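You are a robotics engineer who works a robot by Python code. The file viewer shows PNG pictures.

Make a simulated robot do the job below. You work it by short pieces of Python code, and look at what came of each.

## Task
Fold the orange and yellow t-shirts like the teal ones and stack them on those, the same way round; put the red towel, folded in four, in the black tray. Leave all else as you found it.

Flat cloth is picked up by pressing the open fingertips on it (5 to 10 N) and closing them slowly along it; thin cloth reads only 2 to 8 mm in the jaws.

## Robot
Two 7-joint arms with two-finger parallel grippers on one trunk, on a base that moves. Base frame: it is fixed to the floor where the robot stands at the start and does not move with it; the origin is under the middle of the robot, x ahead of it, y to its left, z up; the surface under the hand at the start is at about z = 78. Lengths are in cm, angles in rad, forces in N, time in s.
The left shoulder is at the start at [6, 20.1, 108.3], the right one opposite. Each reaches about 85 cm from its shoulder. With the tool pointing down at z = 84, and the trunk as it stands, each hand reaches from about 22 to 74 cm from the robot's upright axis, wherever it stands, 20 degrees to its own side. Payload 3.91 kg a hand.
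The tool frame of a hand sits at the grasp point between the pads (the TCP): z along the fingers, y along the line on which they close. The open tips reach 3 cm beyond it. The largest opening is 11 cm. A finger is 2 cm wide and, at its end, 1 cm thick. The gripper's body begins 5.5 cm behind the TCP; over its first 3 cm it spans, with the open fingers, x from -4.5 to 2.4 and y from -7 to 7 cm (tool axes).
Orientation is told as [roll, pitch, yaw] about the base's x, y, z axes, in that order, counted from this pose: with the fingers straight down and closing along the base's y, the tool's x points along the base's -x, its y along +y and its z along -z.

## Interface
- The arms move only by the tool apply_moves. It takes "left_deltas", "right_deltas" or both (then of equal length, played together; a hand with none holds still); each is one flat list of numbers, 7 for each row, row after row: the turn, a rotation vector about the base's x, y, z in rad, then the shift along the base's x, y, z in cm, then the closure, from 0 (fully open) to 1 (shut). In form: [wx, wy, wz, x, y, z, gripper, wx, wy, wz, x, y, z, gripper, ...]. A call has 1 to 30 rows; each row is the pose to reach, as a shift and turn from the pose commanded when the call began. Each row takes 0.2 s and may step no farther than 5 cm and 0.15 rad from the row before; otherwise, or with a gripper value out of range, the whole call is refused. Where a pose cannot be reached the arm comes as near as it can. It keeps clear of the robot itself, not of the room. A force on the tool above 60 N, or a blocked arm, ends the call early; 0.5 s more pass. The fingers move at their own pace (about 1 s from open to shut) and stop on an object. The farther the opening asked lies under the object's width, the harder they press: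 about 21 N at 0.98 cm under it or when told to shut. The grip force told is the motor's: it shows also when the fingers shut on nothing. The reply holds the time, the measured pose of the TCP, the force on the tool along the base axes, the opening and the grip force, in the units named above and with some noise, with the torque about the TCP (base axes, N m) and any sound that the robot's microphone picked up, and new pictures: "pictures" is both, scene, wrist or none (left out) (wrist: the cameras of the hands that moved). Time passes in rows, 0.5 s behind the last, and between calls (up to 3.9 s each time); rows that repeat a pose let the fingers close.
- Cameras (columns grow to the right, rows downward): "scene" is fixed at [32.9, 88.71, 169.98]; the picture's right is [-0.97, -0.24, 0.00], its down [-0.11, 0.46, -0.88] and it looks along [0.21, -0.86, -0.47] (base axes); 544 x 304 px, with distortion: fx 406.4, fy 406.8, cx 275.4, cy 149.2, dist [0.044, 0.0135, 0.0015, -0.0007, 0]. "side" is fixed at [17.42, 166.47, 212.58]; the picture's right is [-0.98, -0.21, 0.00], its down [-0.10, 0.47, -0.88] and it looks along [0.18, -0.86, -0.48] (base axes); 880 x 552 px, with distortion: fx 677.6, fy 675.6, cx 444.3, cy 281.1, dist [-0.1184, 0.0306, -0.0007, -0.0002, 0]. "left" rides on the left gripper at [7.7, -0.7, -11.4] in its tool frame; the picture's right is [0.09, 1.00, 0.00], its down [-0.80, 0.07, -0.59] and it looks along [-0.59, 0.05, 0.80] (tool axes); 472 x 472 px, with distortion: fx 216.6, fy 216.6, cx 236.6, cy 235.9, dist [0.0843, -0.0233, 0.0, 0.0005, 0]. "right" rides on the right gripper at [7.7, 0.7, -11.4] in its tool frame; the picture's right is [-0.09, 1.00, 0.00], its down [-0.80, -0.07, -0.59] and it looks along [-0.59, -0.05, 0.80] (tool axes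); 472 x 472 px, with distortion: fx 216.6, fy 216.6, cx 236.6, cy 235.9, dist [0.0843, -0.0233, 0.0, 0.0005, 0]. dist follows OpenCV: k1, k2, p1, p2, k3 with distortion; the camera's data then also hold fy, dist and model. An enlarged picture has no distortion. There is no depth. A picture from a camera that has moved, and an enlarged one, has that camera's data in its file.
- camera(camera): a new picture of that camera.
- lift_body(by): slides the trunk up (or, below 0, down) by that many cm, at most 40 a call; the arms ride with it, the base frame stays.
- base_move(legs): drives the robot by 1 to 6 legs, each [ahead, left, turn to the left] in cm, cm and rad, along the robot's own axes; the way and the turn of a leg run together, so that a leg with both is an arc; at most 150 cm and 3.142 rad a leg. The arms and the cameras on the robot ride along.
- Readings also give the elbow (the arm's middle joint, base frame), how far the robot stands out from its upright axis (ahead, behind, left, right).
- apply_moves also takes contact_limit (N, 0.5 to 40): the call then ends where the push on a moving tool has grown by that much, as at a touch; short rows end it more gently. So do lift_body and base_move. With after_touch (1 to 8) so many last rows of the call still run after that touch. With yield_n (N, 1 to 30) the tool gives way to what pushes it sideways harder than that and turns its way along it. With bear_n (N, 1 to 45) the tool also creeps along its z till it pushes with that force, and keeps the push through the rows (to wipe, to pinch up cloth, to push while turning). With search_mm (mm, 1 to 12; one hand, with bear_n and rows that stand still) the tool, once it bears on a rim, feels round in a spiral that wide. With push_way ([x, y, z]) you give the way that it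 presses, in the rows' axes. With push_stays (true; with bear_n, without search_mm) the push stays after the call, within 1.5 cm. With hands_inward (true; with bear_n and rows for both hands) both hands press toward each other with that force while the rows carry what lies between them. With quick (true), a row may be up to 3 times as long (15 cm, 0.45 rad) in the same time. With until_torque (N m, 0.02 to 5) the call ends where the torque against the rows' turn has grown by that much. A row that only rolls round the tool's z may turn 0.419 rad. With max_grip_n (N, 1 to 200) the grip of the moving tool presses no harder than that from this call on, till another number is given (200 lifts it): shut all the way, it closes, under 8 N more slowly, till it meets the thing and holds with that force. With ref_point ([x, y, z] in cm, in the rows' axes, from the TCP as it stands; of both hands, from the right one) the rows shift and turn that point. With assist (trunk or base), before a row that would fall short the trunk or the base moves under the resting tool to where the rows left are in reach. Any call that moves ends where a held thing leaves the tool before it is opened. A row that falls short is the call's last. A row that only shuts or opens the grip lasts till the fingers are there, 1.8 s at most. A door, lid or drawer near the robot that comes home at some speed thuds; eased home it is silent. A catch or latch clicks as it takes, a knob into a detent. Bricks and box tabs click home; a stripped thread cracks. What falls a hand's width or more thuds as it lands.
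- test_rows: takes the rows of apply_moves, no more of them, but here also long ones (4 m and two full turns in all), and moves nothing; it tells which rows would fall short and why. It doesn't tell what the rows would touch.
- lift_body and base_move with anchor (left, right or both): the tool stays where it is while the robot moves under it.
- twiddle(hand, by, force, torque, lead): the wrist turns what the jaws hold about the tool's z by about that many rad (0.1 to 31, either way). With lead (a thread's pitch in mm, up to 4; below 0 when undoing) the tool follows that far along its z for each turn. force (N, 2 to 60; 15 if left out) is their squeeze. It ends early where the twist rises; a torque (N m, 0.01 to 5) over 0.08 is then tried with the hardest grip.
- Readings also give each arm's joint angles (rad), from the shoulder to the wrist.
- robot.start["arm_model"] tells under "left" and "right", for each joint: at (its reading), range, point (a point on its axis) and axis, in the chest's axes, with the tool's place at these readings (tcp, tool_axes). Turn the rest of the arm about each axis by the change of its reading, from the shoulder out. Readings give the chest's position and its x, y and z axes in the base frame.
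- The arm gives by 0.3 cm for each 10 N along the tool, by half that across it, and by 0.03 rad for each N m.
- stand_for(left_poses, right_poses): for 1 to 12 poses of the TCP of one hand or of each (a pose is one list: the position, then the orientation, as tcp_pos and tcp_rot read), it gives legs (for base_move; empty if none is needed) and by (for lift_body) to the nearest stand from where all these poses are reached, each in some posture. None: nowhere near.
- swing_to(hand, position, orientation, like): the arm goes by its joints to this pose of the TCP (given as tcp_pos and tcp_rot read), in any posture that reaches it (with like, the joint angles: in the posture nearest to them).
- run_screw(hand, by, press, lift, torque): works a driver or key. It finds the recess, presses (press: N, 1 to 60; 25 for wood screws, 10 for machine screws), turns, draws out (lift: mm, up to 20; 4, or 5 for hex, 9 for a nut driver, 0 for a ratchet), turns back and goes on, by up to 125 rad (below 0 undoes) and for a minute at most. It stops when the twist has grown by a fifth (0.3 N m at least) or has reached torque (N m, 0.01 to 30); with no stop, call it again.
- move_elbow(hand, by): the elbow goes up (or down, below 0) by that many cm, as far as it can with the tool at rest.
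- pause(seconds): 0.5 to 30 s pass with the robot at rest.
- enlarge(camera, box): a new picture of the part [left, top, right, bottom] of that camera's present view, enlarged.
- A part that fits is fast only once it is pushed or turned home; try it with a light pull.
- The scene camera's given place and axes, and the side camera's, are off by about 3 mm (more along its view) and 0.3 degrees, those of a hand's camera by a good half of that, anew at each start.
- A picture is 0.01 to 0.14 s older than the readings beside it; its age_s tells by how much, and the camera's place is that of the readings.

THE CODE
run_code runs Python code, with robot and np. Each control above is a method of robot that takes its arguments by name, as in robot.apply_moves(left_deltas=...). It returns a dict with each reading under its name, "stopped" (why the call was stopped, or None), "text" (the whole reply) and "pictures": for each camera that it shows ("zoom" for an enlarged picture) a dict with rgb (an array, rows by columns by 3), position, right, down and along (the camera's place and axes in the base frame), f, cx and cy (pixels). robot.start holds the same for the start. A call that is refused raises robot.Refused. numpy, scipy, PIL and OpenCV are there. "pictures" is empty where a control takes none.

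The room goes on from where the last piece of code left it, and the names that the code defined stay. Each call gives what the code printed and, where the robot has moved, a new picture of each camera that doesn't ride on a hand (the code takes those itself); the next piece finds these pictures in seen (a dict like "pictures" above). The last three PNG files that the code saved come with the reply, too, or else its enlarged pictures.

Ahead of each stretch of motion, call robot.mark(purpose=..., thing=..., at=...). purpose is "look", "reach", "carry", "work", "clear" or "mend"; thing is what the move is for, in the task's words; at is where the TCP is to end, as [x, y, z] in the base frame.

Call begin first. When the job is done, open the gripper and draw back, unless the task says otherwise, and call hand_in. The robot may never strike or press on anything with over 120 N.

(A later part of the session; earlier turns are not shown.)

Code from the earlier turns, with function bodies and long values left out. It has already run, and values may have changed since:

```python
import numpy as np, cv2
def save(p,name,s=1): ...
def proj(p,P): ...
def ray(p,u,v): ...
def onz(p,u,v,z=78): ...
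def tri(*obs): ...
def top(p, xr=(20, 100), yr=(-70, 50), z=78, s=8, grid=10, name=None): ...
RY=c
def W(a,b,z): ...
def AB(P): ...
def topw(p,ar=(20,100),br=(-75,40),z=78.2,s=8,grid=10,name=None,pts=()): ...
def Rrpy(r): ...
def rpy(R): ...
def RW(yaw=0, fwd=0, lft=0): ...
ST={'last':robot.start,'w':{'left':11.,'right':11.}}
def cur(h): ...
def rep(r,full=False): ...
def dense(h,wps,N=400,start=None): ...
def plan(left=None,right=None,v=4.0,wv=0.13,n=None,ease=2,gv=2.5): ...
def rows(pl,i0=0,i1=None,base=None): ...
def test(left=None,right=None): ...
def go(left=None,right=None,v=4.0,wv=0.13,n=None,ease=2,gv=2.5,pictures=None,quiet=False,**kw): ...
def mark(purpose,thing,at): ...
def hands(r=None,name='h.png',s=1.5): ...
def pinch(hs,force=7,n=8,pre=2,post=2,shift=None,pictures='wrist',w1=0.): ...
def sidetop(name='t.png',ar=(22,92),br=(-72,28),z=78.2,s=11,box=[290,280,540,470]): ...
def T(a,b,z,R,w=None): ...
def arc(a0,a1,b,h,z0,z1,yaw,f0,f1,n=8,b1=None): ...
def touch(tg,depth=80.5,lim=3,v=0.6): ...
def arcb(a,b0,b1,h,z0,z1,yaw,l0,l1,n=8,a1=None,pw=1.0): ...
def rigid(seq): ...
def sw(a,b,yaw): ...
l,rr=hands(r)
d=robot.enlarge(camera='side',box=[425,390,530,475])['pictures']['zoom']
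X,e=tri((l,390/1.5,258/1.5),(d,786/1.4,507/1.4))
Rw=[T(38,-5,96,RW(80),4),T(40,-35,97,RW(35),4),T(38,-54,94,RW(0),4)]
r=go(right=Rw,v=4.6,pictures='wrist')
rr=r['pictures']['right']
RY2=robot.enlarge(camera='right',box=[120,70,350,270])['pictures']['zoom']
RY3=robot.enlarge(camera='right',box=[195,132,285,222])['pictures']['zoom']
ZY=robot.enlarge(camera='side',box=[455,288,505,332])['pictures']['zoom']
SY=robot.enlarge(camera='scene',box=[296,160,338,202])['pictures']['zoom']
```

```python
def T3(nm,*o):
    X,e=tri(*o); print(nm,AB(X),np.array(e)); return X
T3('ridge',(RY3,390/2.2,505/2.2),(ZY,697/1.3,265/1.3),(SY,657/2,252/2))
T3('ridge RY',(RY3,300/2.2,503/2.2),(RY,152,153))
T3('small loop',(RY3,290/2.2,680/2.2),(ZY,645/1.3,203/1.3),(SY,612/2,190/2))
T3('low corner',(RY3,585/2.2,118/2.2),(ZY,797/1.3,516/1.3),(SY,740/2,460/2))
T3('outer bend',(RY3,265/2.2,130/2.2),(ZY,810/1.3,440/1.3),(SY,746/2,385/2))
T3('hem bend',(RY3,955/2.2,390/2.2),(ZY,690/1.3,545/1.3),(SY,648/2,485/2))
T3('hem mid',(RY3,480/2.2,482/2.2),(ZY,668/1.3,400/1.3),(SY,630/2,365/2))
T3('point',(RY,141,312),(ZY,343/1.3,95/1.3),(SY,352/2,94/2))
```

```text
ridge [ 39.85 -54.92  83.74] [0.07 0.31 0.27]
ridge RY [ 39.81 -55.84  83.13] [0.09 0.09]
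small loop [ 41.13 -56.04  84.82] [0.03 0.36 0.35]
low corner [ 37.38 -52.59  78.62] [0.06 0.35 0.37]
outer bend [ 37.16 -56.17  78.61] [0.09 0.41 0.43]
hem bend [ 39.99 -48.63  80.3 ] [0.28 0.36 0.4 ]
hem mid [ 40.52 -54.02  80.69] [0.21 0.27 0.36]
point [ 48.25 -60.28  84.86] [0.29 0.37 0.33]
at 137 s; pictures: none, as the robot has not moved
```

```python
r=go(right=[T(39.5,-50,89,RW(0),4.6),T(41,-48.6,85,RW(0),4.6)],v=3,ease=1,pictures='wrist')
rr=r['pictures']['right']; save(rr,'h.png',2)
RY4=robot.enlarge(camera='right',box=[150,130,310,270])['pictures']['zoom']; save(RY4,'a.png',2.2)
ZY=robot.enlarge(camera='side',box=[448,305,492,337])['pictures']['zoom']; save(ZY,'b.png',1.3)
```

```text
rows 5
t=138.7 stopped=None
  left ab [33.53 22.5  95.09] rot [ 0.    0.   -1.35] F [ 0.   0.3 -0.3] w 3.98 gf 0.0 q [-0.16  0.08 -0.51  2.34 -0.48  0.67 -1.46] el [ 10.9  24.6 140.2]
  right ab [ 40.93 -48.63  87.99] rot [0.   0.   0.14] F [ 0.9 -0.1 -0.7] w 4.62 gf 0.0 q [ 0.24  0.47 -0.41  1.99 -0.21  0.53 -0.43] el [ 31.8 -38.3 135.5]
  > right joints allow a turn about the tool's z of: [4.538, -3.142]
at 139 s; pictures: scene, side, h.png, a.png, b.png
```

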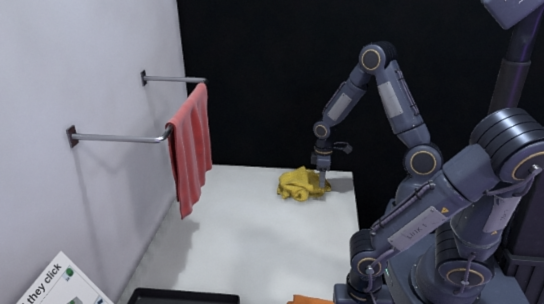

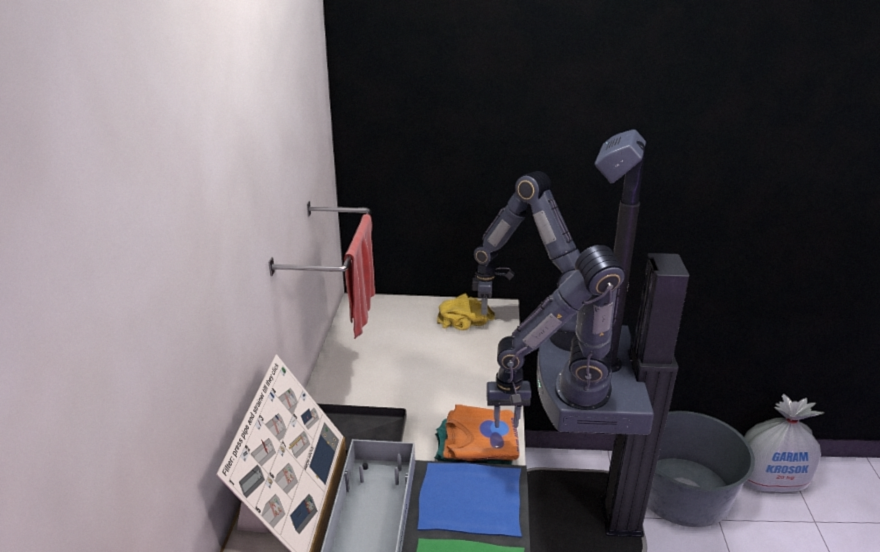

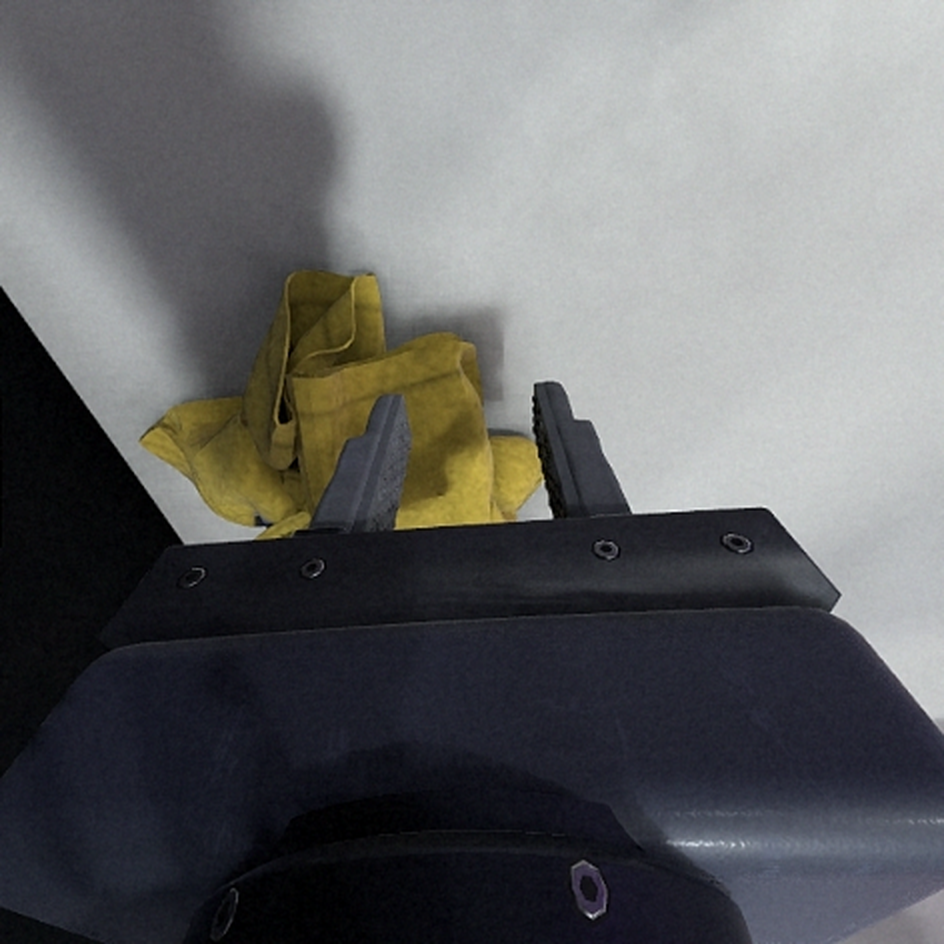

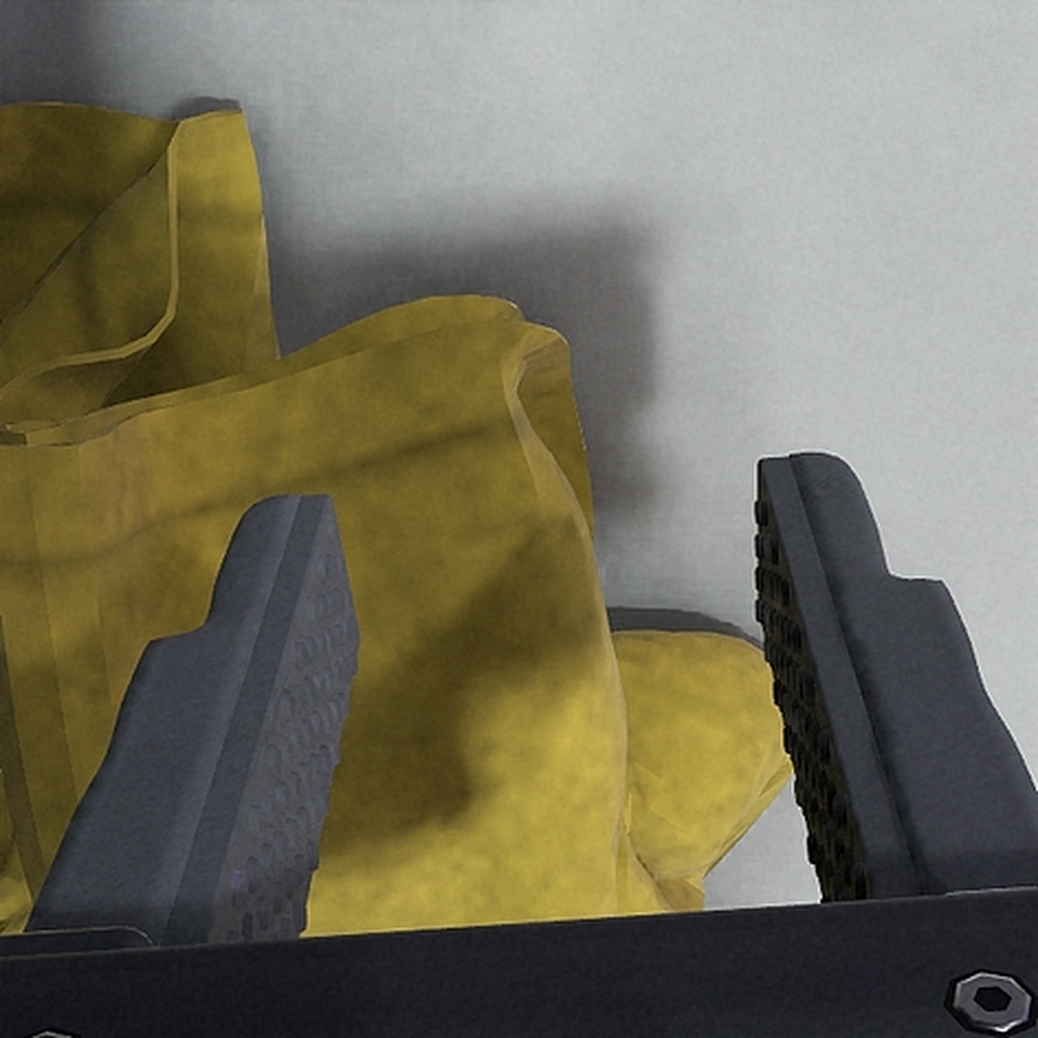

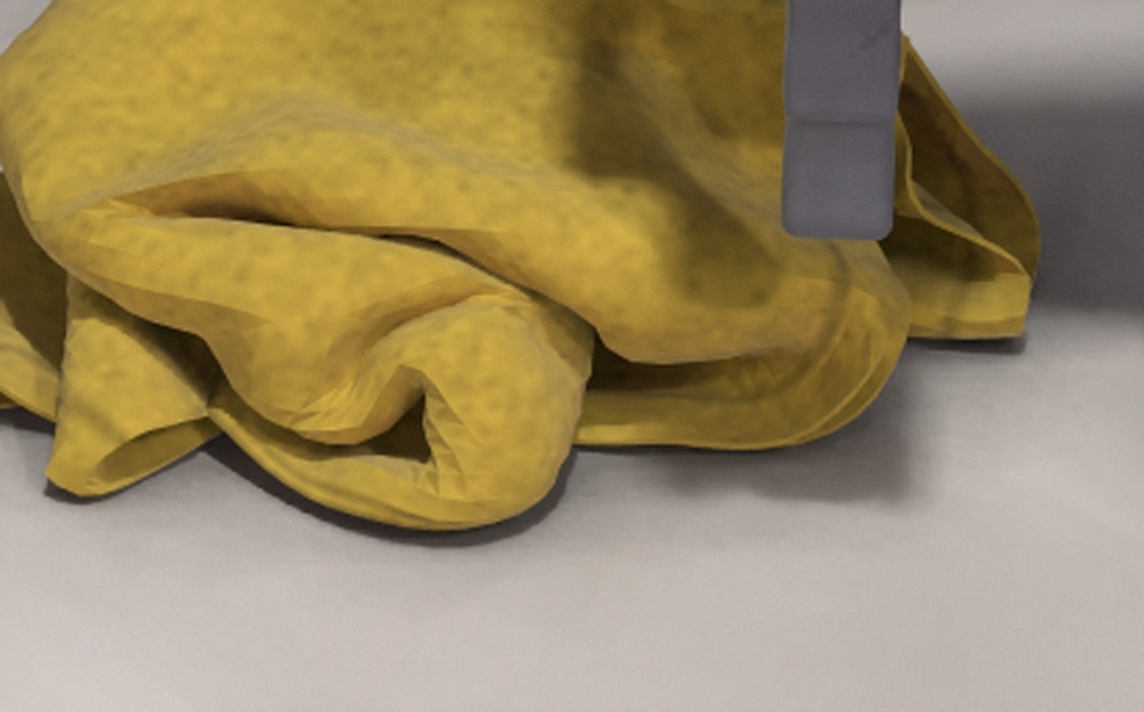

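```python
RY5=robot.enlarge(camera='right',box=[115,150,205,240])['pictures']['zoom']; save(RY5,'a.png',2.2)
T3('bend',(RY3,465/2.2,485/2.2),(RY4,105/2.2,432/2.2))
T3('hem bend',(RY3,915/2.2,410/2.2),(RY4,505/2.2,355/2.2))
T3('low corner',(RY3,585/2.2,118/2.2),(RY4,242/2.2,108/2.2))
T3('inner',(RY3,497/2.2,365/2.2),(RY4,168/2.2,322/2.2))
```

```text
bend [ 40.04 -54.16  82.79] [0.05 0.05]
hem bend [ 40.18 -49.24  81.13] [0. 0.]
low corner [ 37.41 -52.6   78.59] [0.03 0.03]
inner [ 39.56 -53.77  80.39] [0.03 0.03]
at 139 s; pictures: a.png
```

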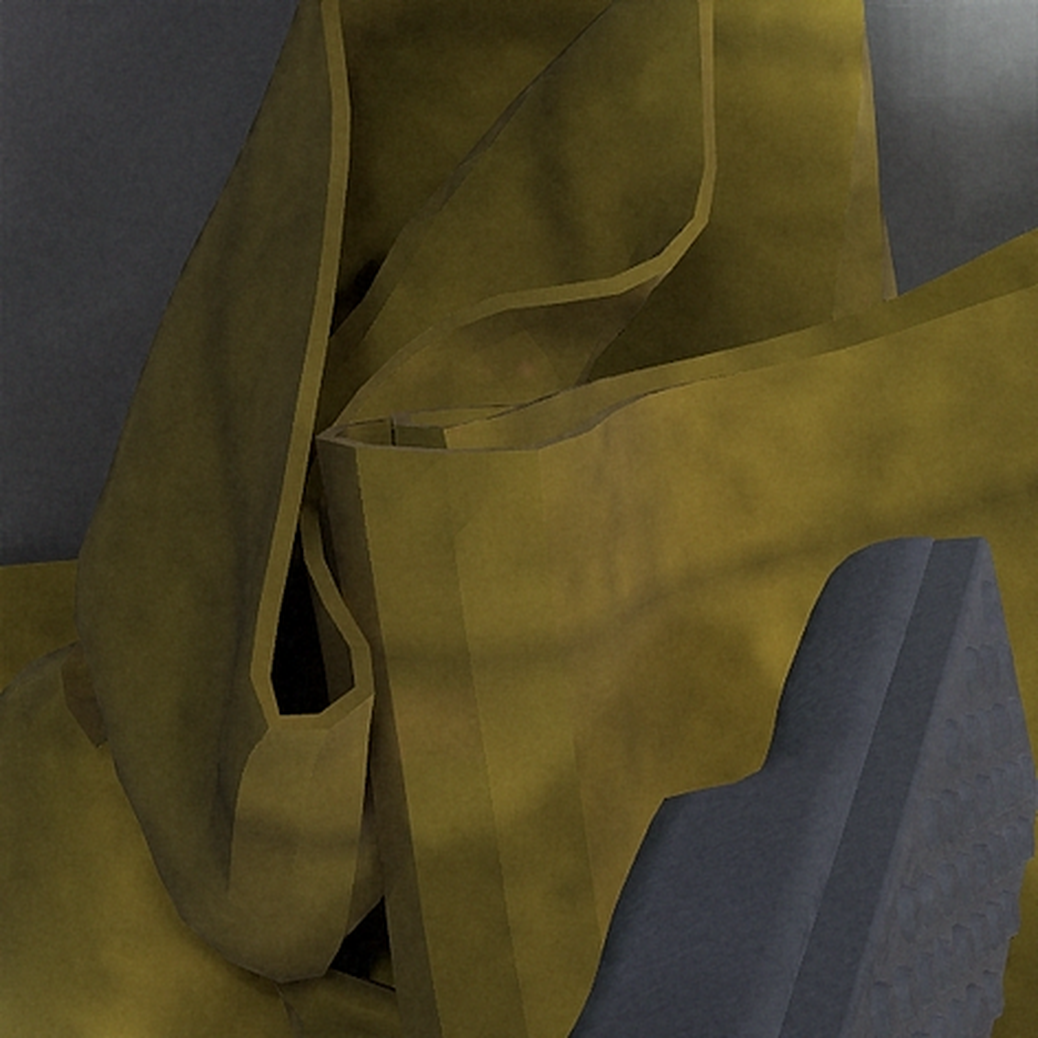

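```python
Rg=RW(90,40,-14)
print('closing axis',AB(Rg[:,1]),'x',AB(Rg[:,0]),'z',AB(Rg[:,2]))
ent=W(40.2,-53.9,82.45)
Rw=[T(38.5,-50.5,87,RW(45,20,-7),3.4),(ent-3*Rg[:,2]-2.5*Rg[:,2],Rg,3.0),(ent-3*Rg[:,2],Rg,3.0)]
test(right=Rw)
r=go(right=Rw,v=2.5,wv=0.14,pictures='wrist')
z=robot.enlarge(camera='right',box=[150,120,310,270])['pictures']['zoom']; save(z,'a.png',2)
ZY=robot.enlarge(camera='side',box=[455,288,515,335])['pictures']['zoom']; save(ZY,'b.png',1.3)
```

```text
closing axis [-0.77 -0.08 -0.64] x [-0.08 -0.97  0.22] z [ 0.64 -0.22 -0.74]
every row is in reach
rows 16
t=142.4 stopped=None
  left ab [33.55 22.5  95.09] rot [ 0.    0.   -1.35] F [ 0.   0.5 -0.1] w 3.98 gf 0.1 q [-0.16  0.08 -0.51  2.34 -0.48  0.67 -1.46] el [ 10.9  24.6 140.2]
  right ab [ 38.3  -53.23  84.73] rot [-0.71  0.22  1.63] F [ 0.4 -0.5 -0.2] w 3.02 gf 0.2 q [ 0.42  0.66 -0.69  2.33 -0.72 -0.88 -1.7 ] el [ 36.3 -41.1 130.5]
  > right joints allow a turn about the tool's z of: [6.283, -2.618]
at 142 s; pictures: scene, side, a.png, b.png
```

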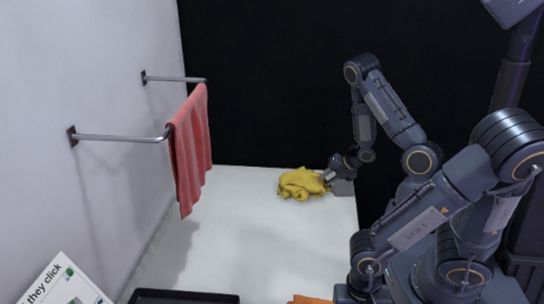

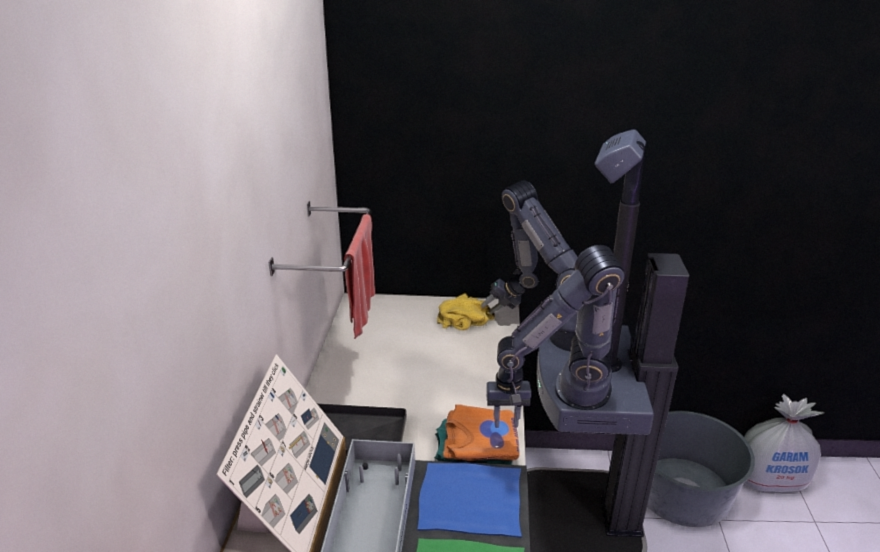

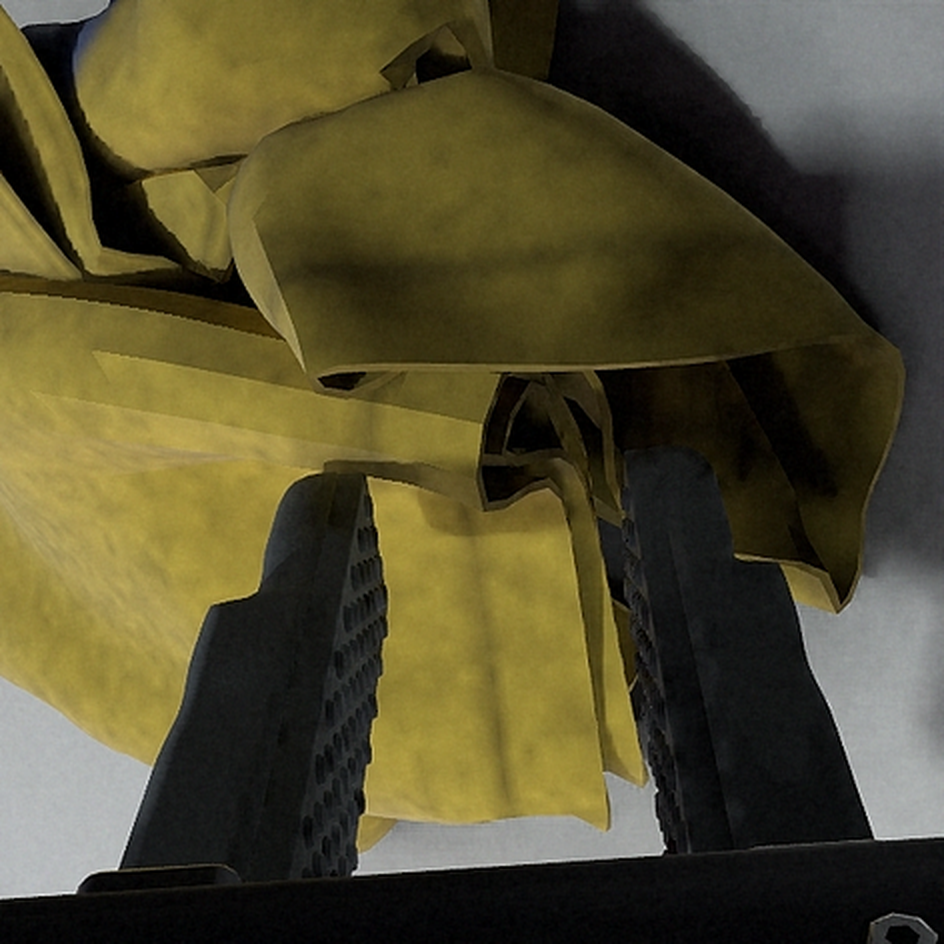

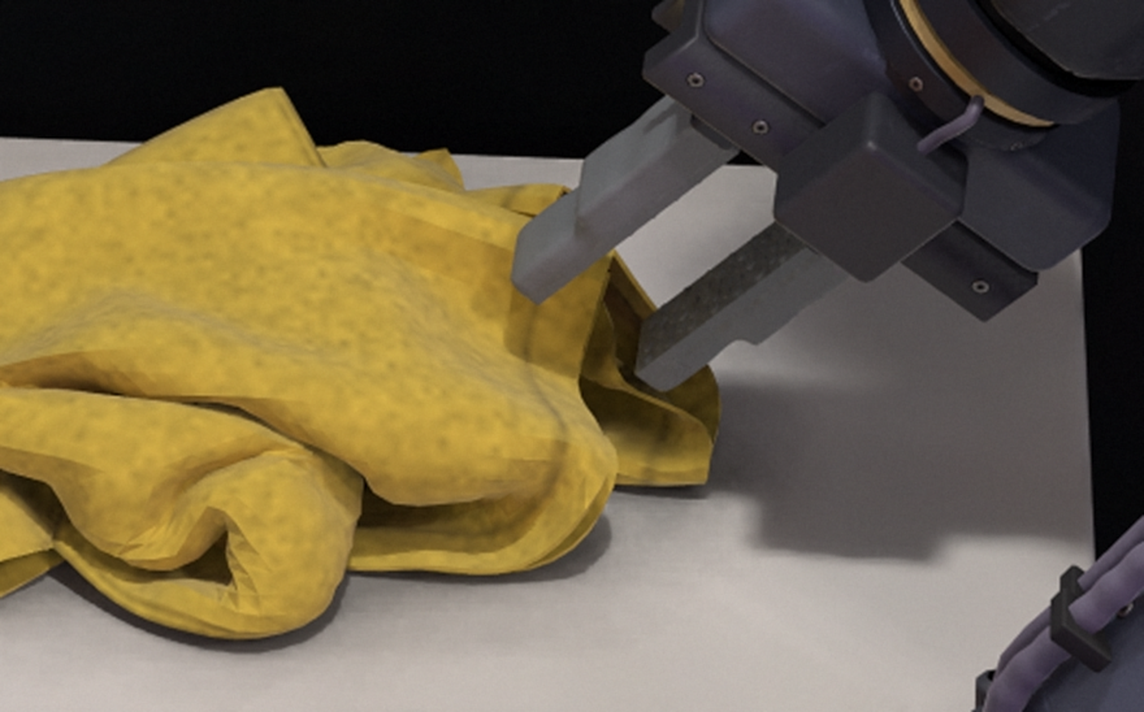

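```python
p,R_,_=cur('right')
r=go(right=[(p+W(2.6,-0.3,-0.5),None,None)],v=0.7,ease=0,quiet=True)
z=robot.enlarge(camera='right',box=[150,120,310,270])['pictures']['zoom']; save(z,'a.png',1.5)
def shut(hs,n=4,post=3,**kw):
    k={}
    for h in hs:
        w0=ST['w'][h]; rws=[]
        for i in range(1,n+1): rws+=[0,0,0,0,0,0,1-w0*(1-i/n)/11]
        rws+=[0,0,0,0,0,0,1.0]*post
        k[h+'_deltas']=[float(x) for x in rws]; ST['w'][h]=0.
    return rep(robot.apply_moves(**k,**kw))
r=shut(['right'],n=2,post=1)
z=robot.enlarge(camera='right',box=[150,120,310,270])['pictures']['zoom']; save(z,'c.png',1.5)
ZY=robot.enlarge(camera='side',box=[455,288,515,335])['pictures']['zoom']; save(ZY,'b.png',1.0)
```

```text
t=150.6 stopped=None
  left ab [33.55 22.5  95.09] rot [ 0.    0.   -1.35] F [ 0.   0.4 -0.1] w 3.98 gf 0.0 q [-0.16  0.08 -0.51  2.34 -0.48  0.67 -1.46] el [ 10.9  24.6 140.2]
  right ab [ 40.92 -53.53  84.16] rot [-0.71  0.22  1.63] F [ 0.3 -0.3 -0.2] w 0.34 gf 21.8 q [ 0.38  0.69 -0.66  2.26 -0.68 -0.82 -1.67] el [ 37.3 -40.3 130.1]
  > right joints allow a turn about the tool's z of: [6.283, -2.618]
at 151 s; pictures: scene, side, a.png, c.png, b.png
```

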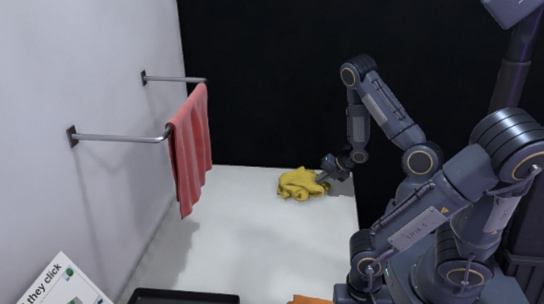

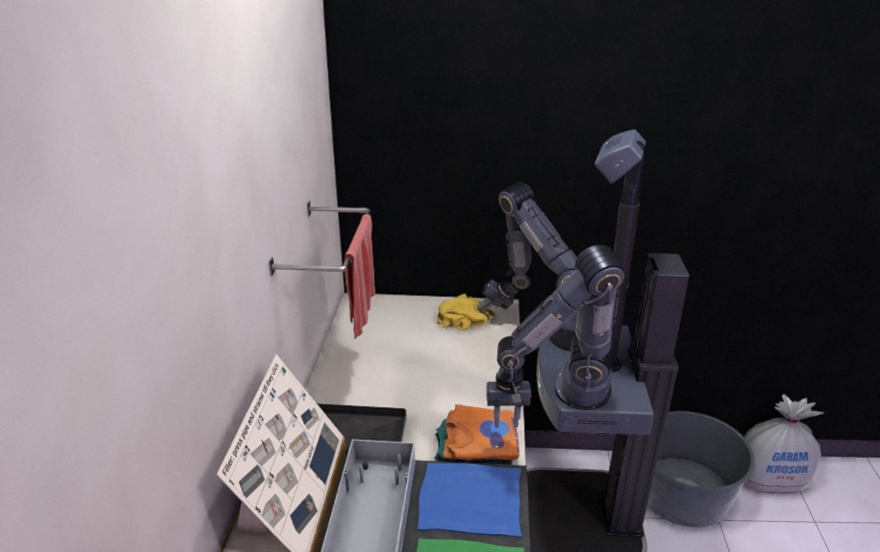

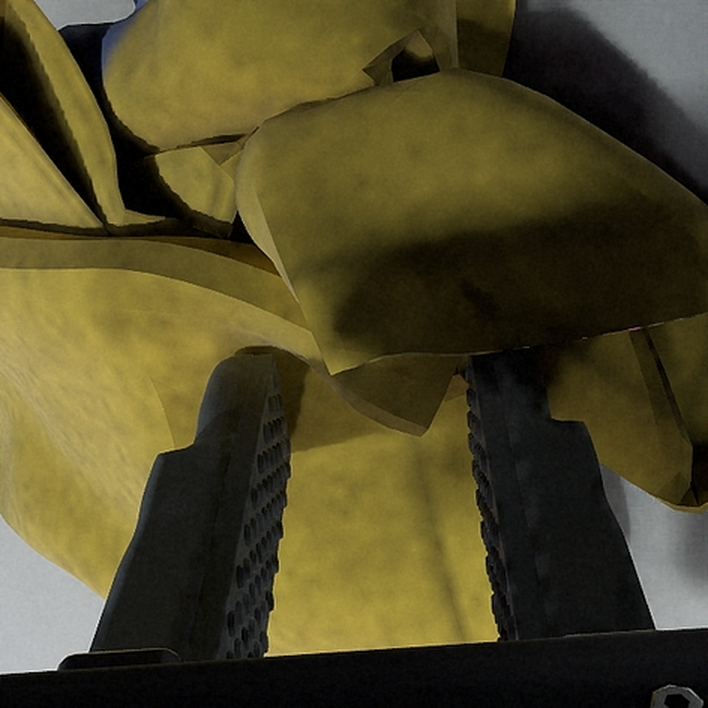

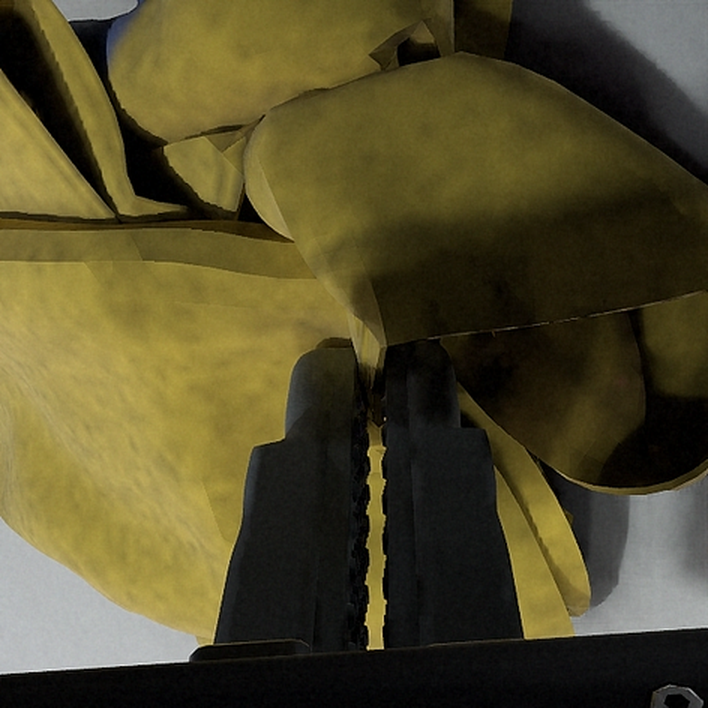

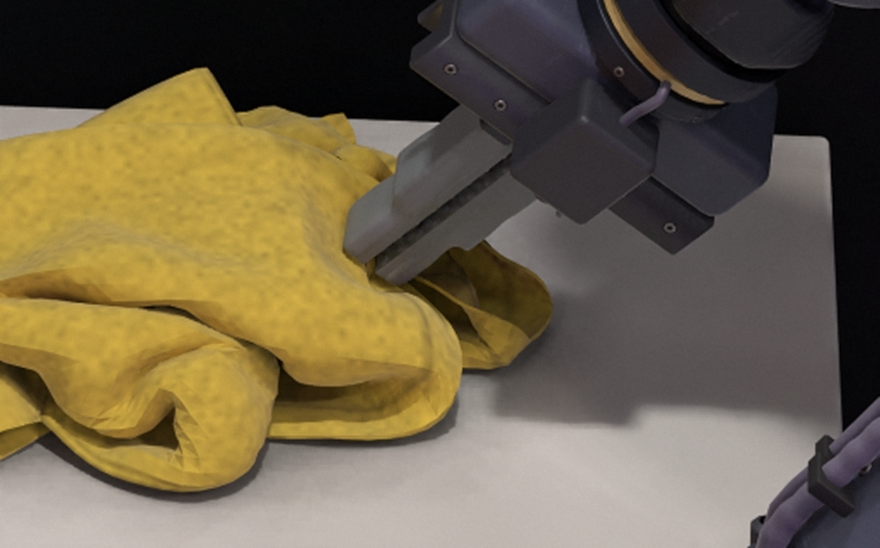

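```python
print(ST['last']['t'],AB(cur('right')[0]),ST['w'])
p,R_,_=cur('right')
mark('work','yellow t-shirt',W(48,-28,126))
r=go(right=[(p+W(0.3,1.5,4),None,None),(p+W(1.5,5,11),None,None)],v=2.2,ease=1,pictures='wrist')
save(r['pictures']['right'],'h.png',2)
ZY=robot.enlarge(camera='side',box=[420,255,540,345])['pictures']['zoom']; save(ZY,'b.png',1.3)
```

```text
150.6 [ 40.92 -53.53  84.16] {'left': 4.0, 'right': 0.0}
rows 7
t=152.6 stopped=None
  left ab [33.55 22.51 95.09] rot [ 0.    0.   -1.35] F [ 0.1  0.4 -0.1] w 3.98 gf 0.0 q [-0.16  0.08 -0.51  2.34 -0.48  0.67 -1.46] el [ 10.99  24.6  140.2 ]
  right ab [ 42.41 -48.52  95.17] rot [-0.71  0.22  1.63] F [ 0.7 -0.2 -0.4] w 0.32 gf 20.7 q [-0.05  0.22 -0.78  2.4  -0.49 -0.37 -1.8 ] el [ 24.  -36.6 139.5]
  > right joints allow a turn about the tool's z of: [6.283, -2.793]
at 153 s; pictures: scene, side, h.png, b.png
```

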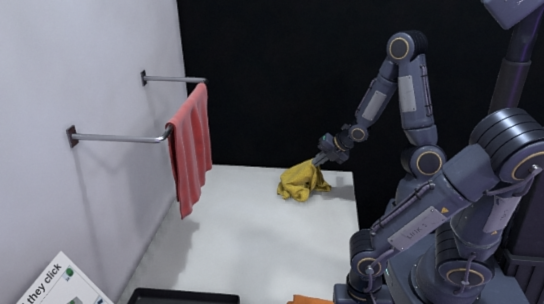

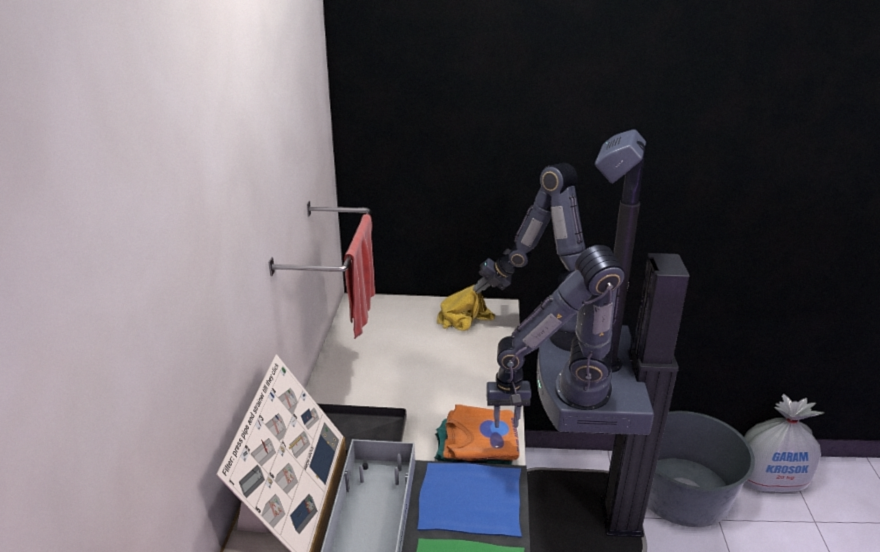

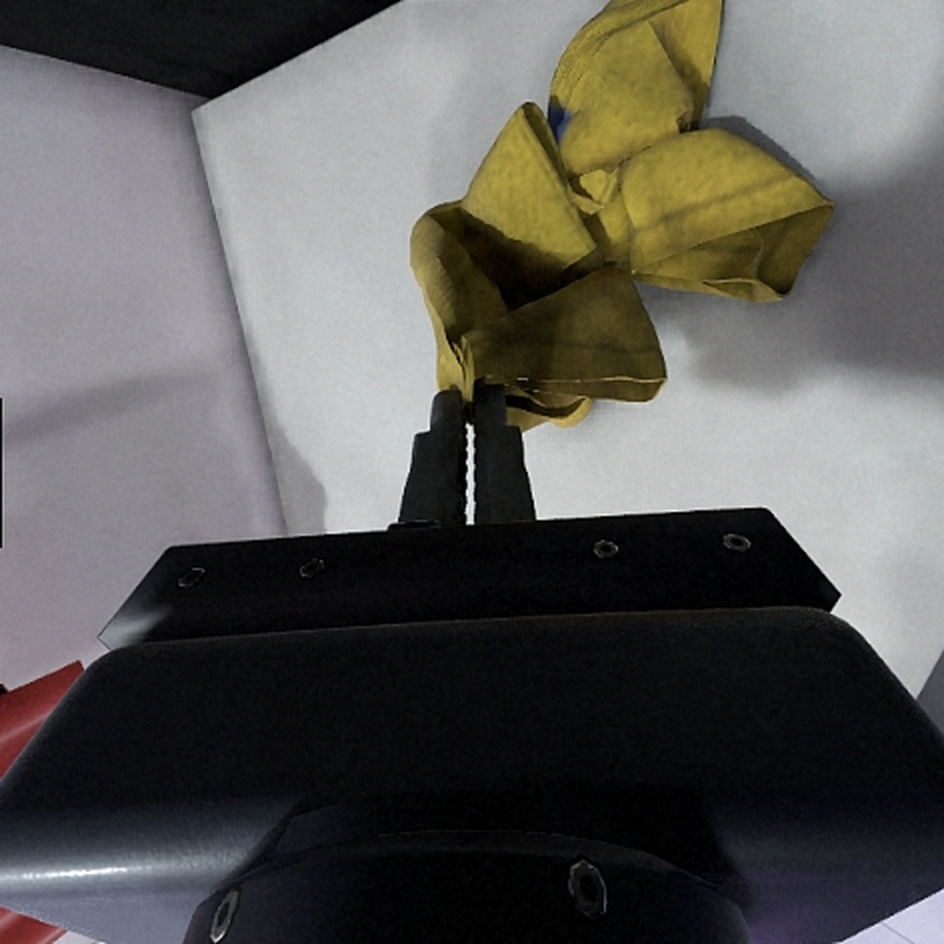

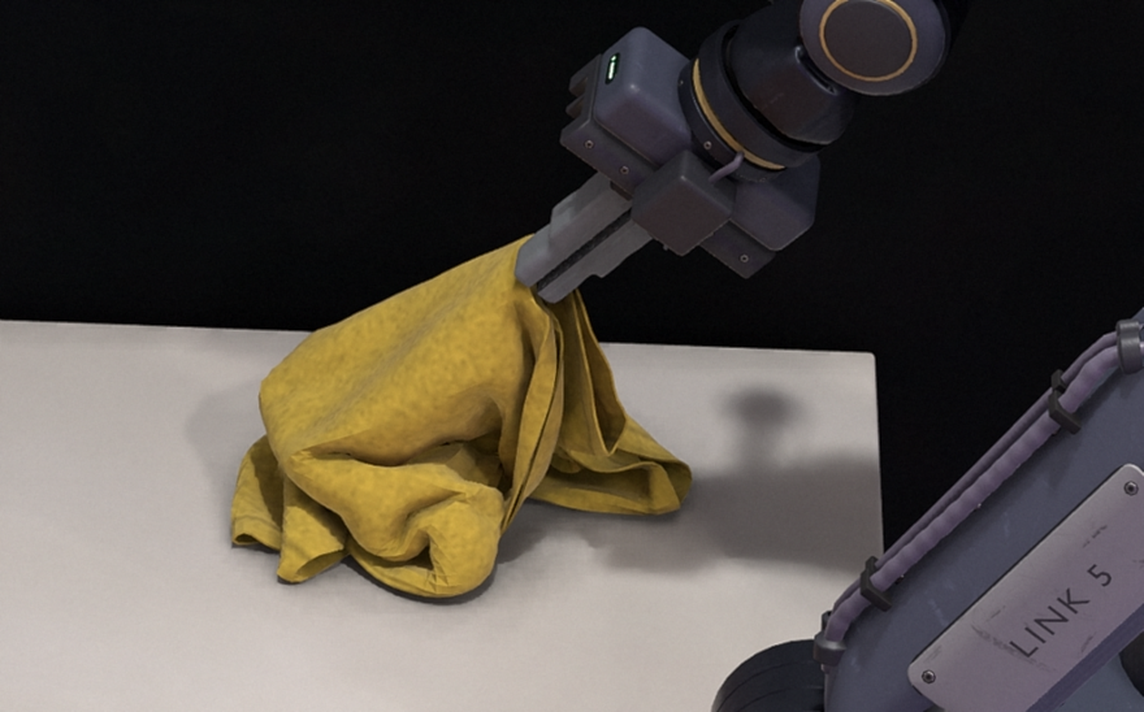

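```python
Rw=[T(46,-44,106,RW(90,42,-8)),T(48,-36,122,RW(90,45,0)),T(49,-30,132,RW(90,48,0))]
test(right=Rw)
r=go(right=Rw,v=3.5,pictures='wrist')
save(r['pictures']['right'],'h.png',2); RH=r['pictures']['right']
ZY=robot.enlarge(camera='side',box=[390,170,530,370])['pictures']['zoom']; save(ZY,'b.png',1.8)
SY=robot.enlarge(camera='scene',box=[230,40,360,250])['pictures']['zoom']; save(SY,'c.png',3)
```

```text
every row is in reach
rows 15
t=158.3 stopped=None
  left ab [33.53 22.56 95.08] rot [ 0.    0.   -1.35] F [-0.1  0.3 -0.1] w 3.98 gf 0.0 q [-0.16  0.08 -0.51  2.34 -0.48  0.67 -1.46] el [ 10.9  24.6 140.1]
  right ab [ 46.77 -30.12 133.95] rot [-0.84  0.    1.71] F [ 0.4 -0.7 -0.4] w 0.32 gf 20.5 q [ 0.97 -0.55  0.84  1.65  0.21  0.98 -1.78] el [  4.9 -24.4 140.4]
  > right joints allow a turn about the tool's z of: [1.047, -1.745]
at 160 s; pictures: scene, side, h.png, b.png, c.png
```

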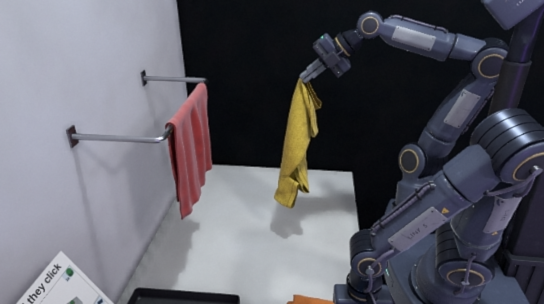

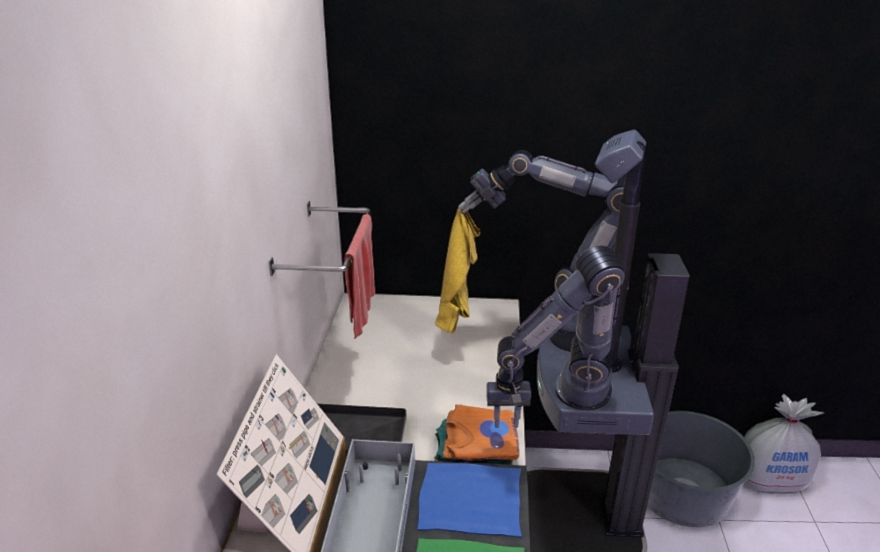

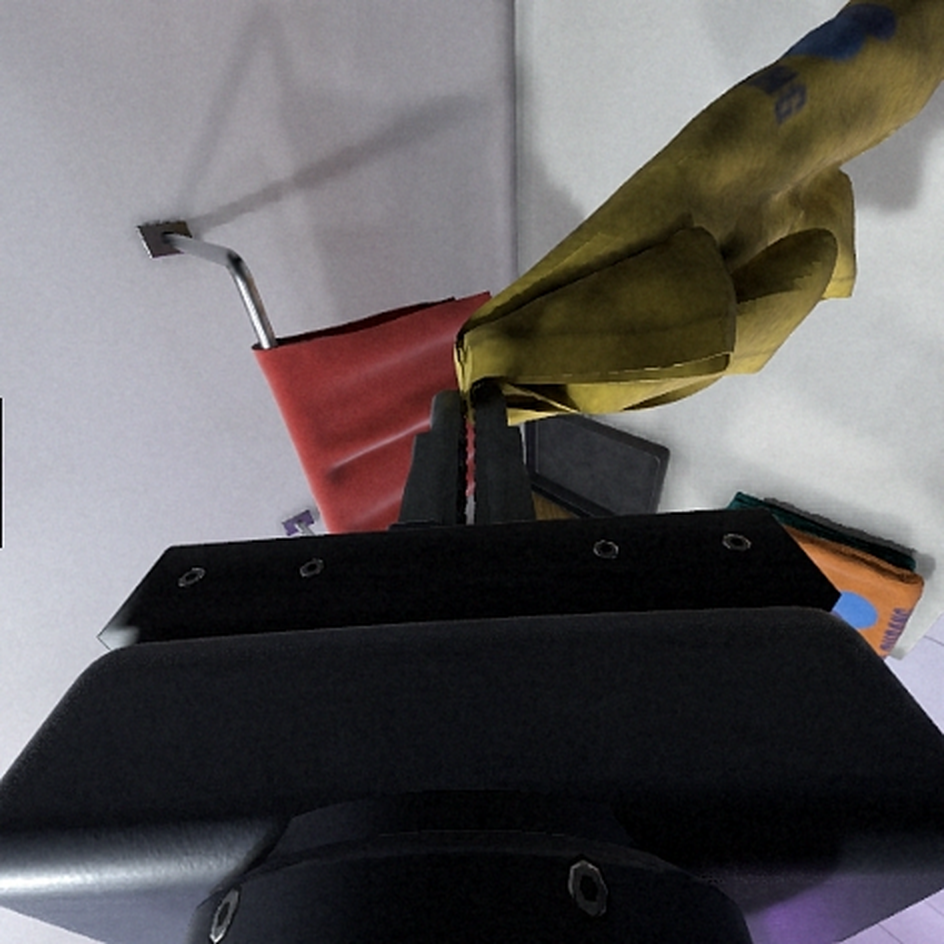

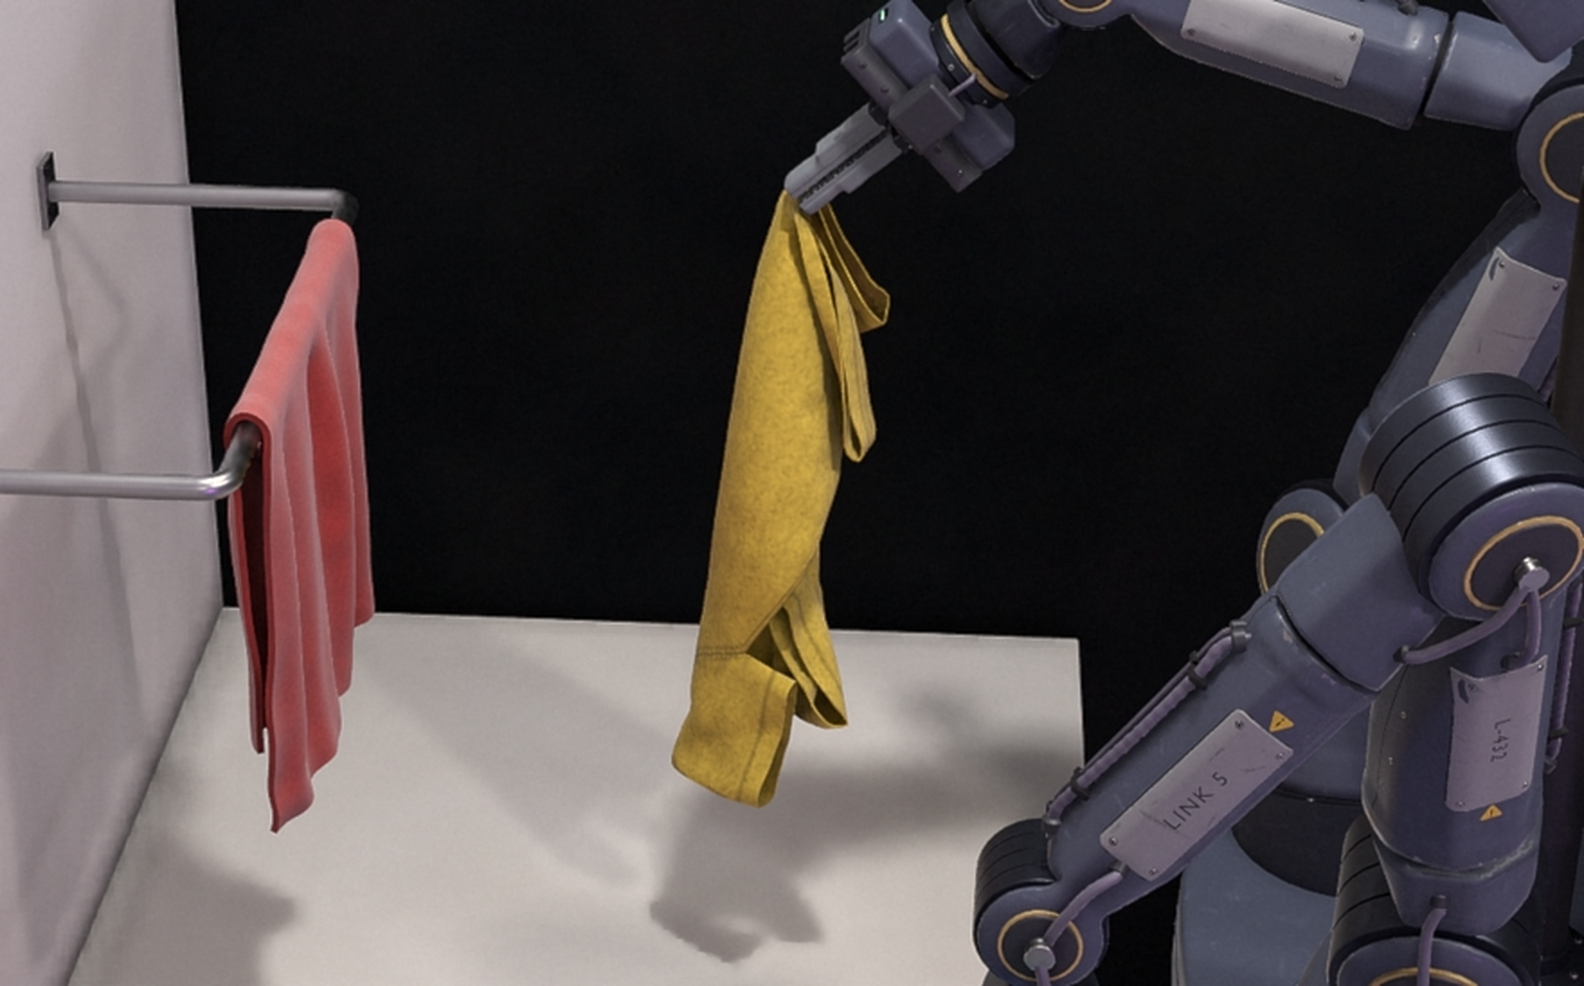

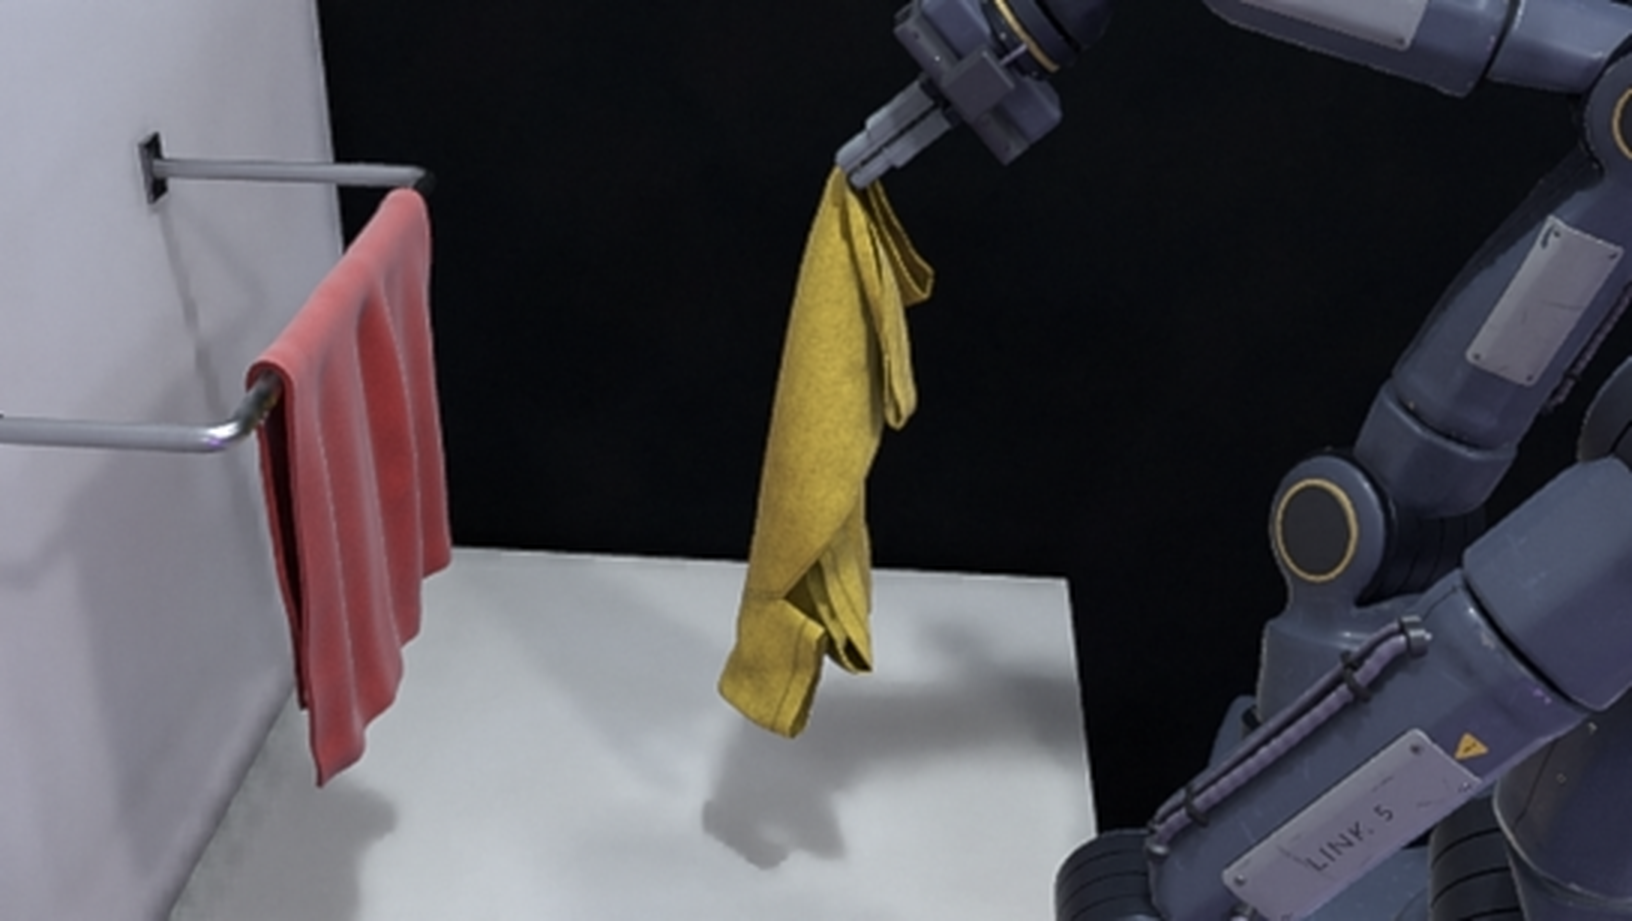

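```python
ZY=robot.enlarge(camera='side',box=[445,200,500,275])['pictures']['zoom']; save(ZY,'b.png',1.6)
RZ=robot.enlarge(camera='right',box=[290,70,440,220])['pictures']['zoom']; save(RZ,'a.png',2.2)
SY=robot.enlarge(camera='scene',box=[285,75,335,150])['pictures']['zoom']; save(SY,'c.png',2.5)
```

```text
at 163 s; pictures: b.png, a.png, c.png
```

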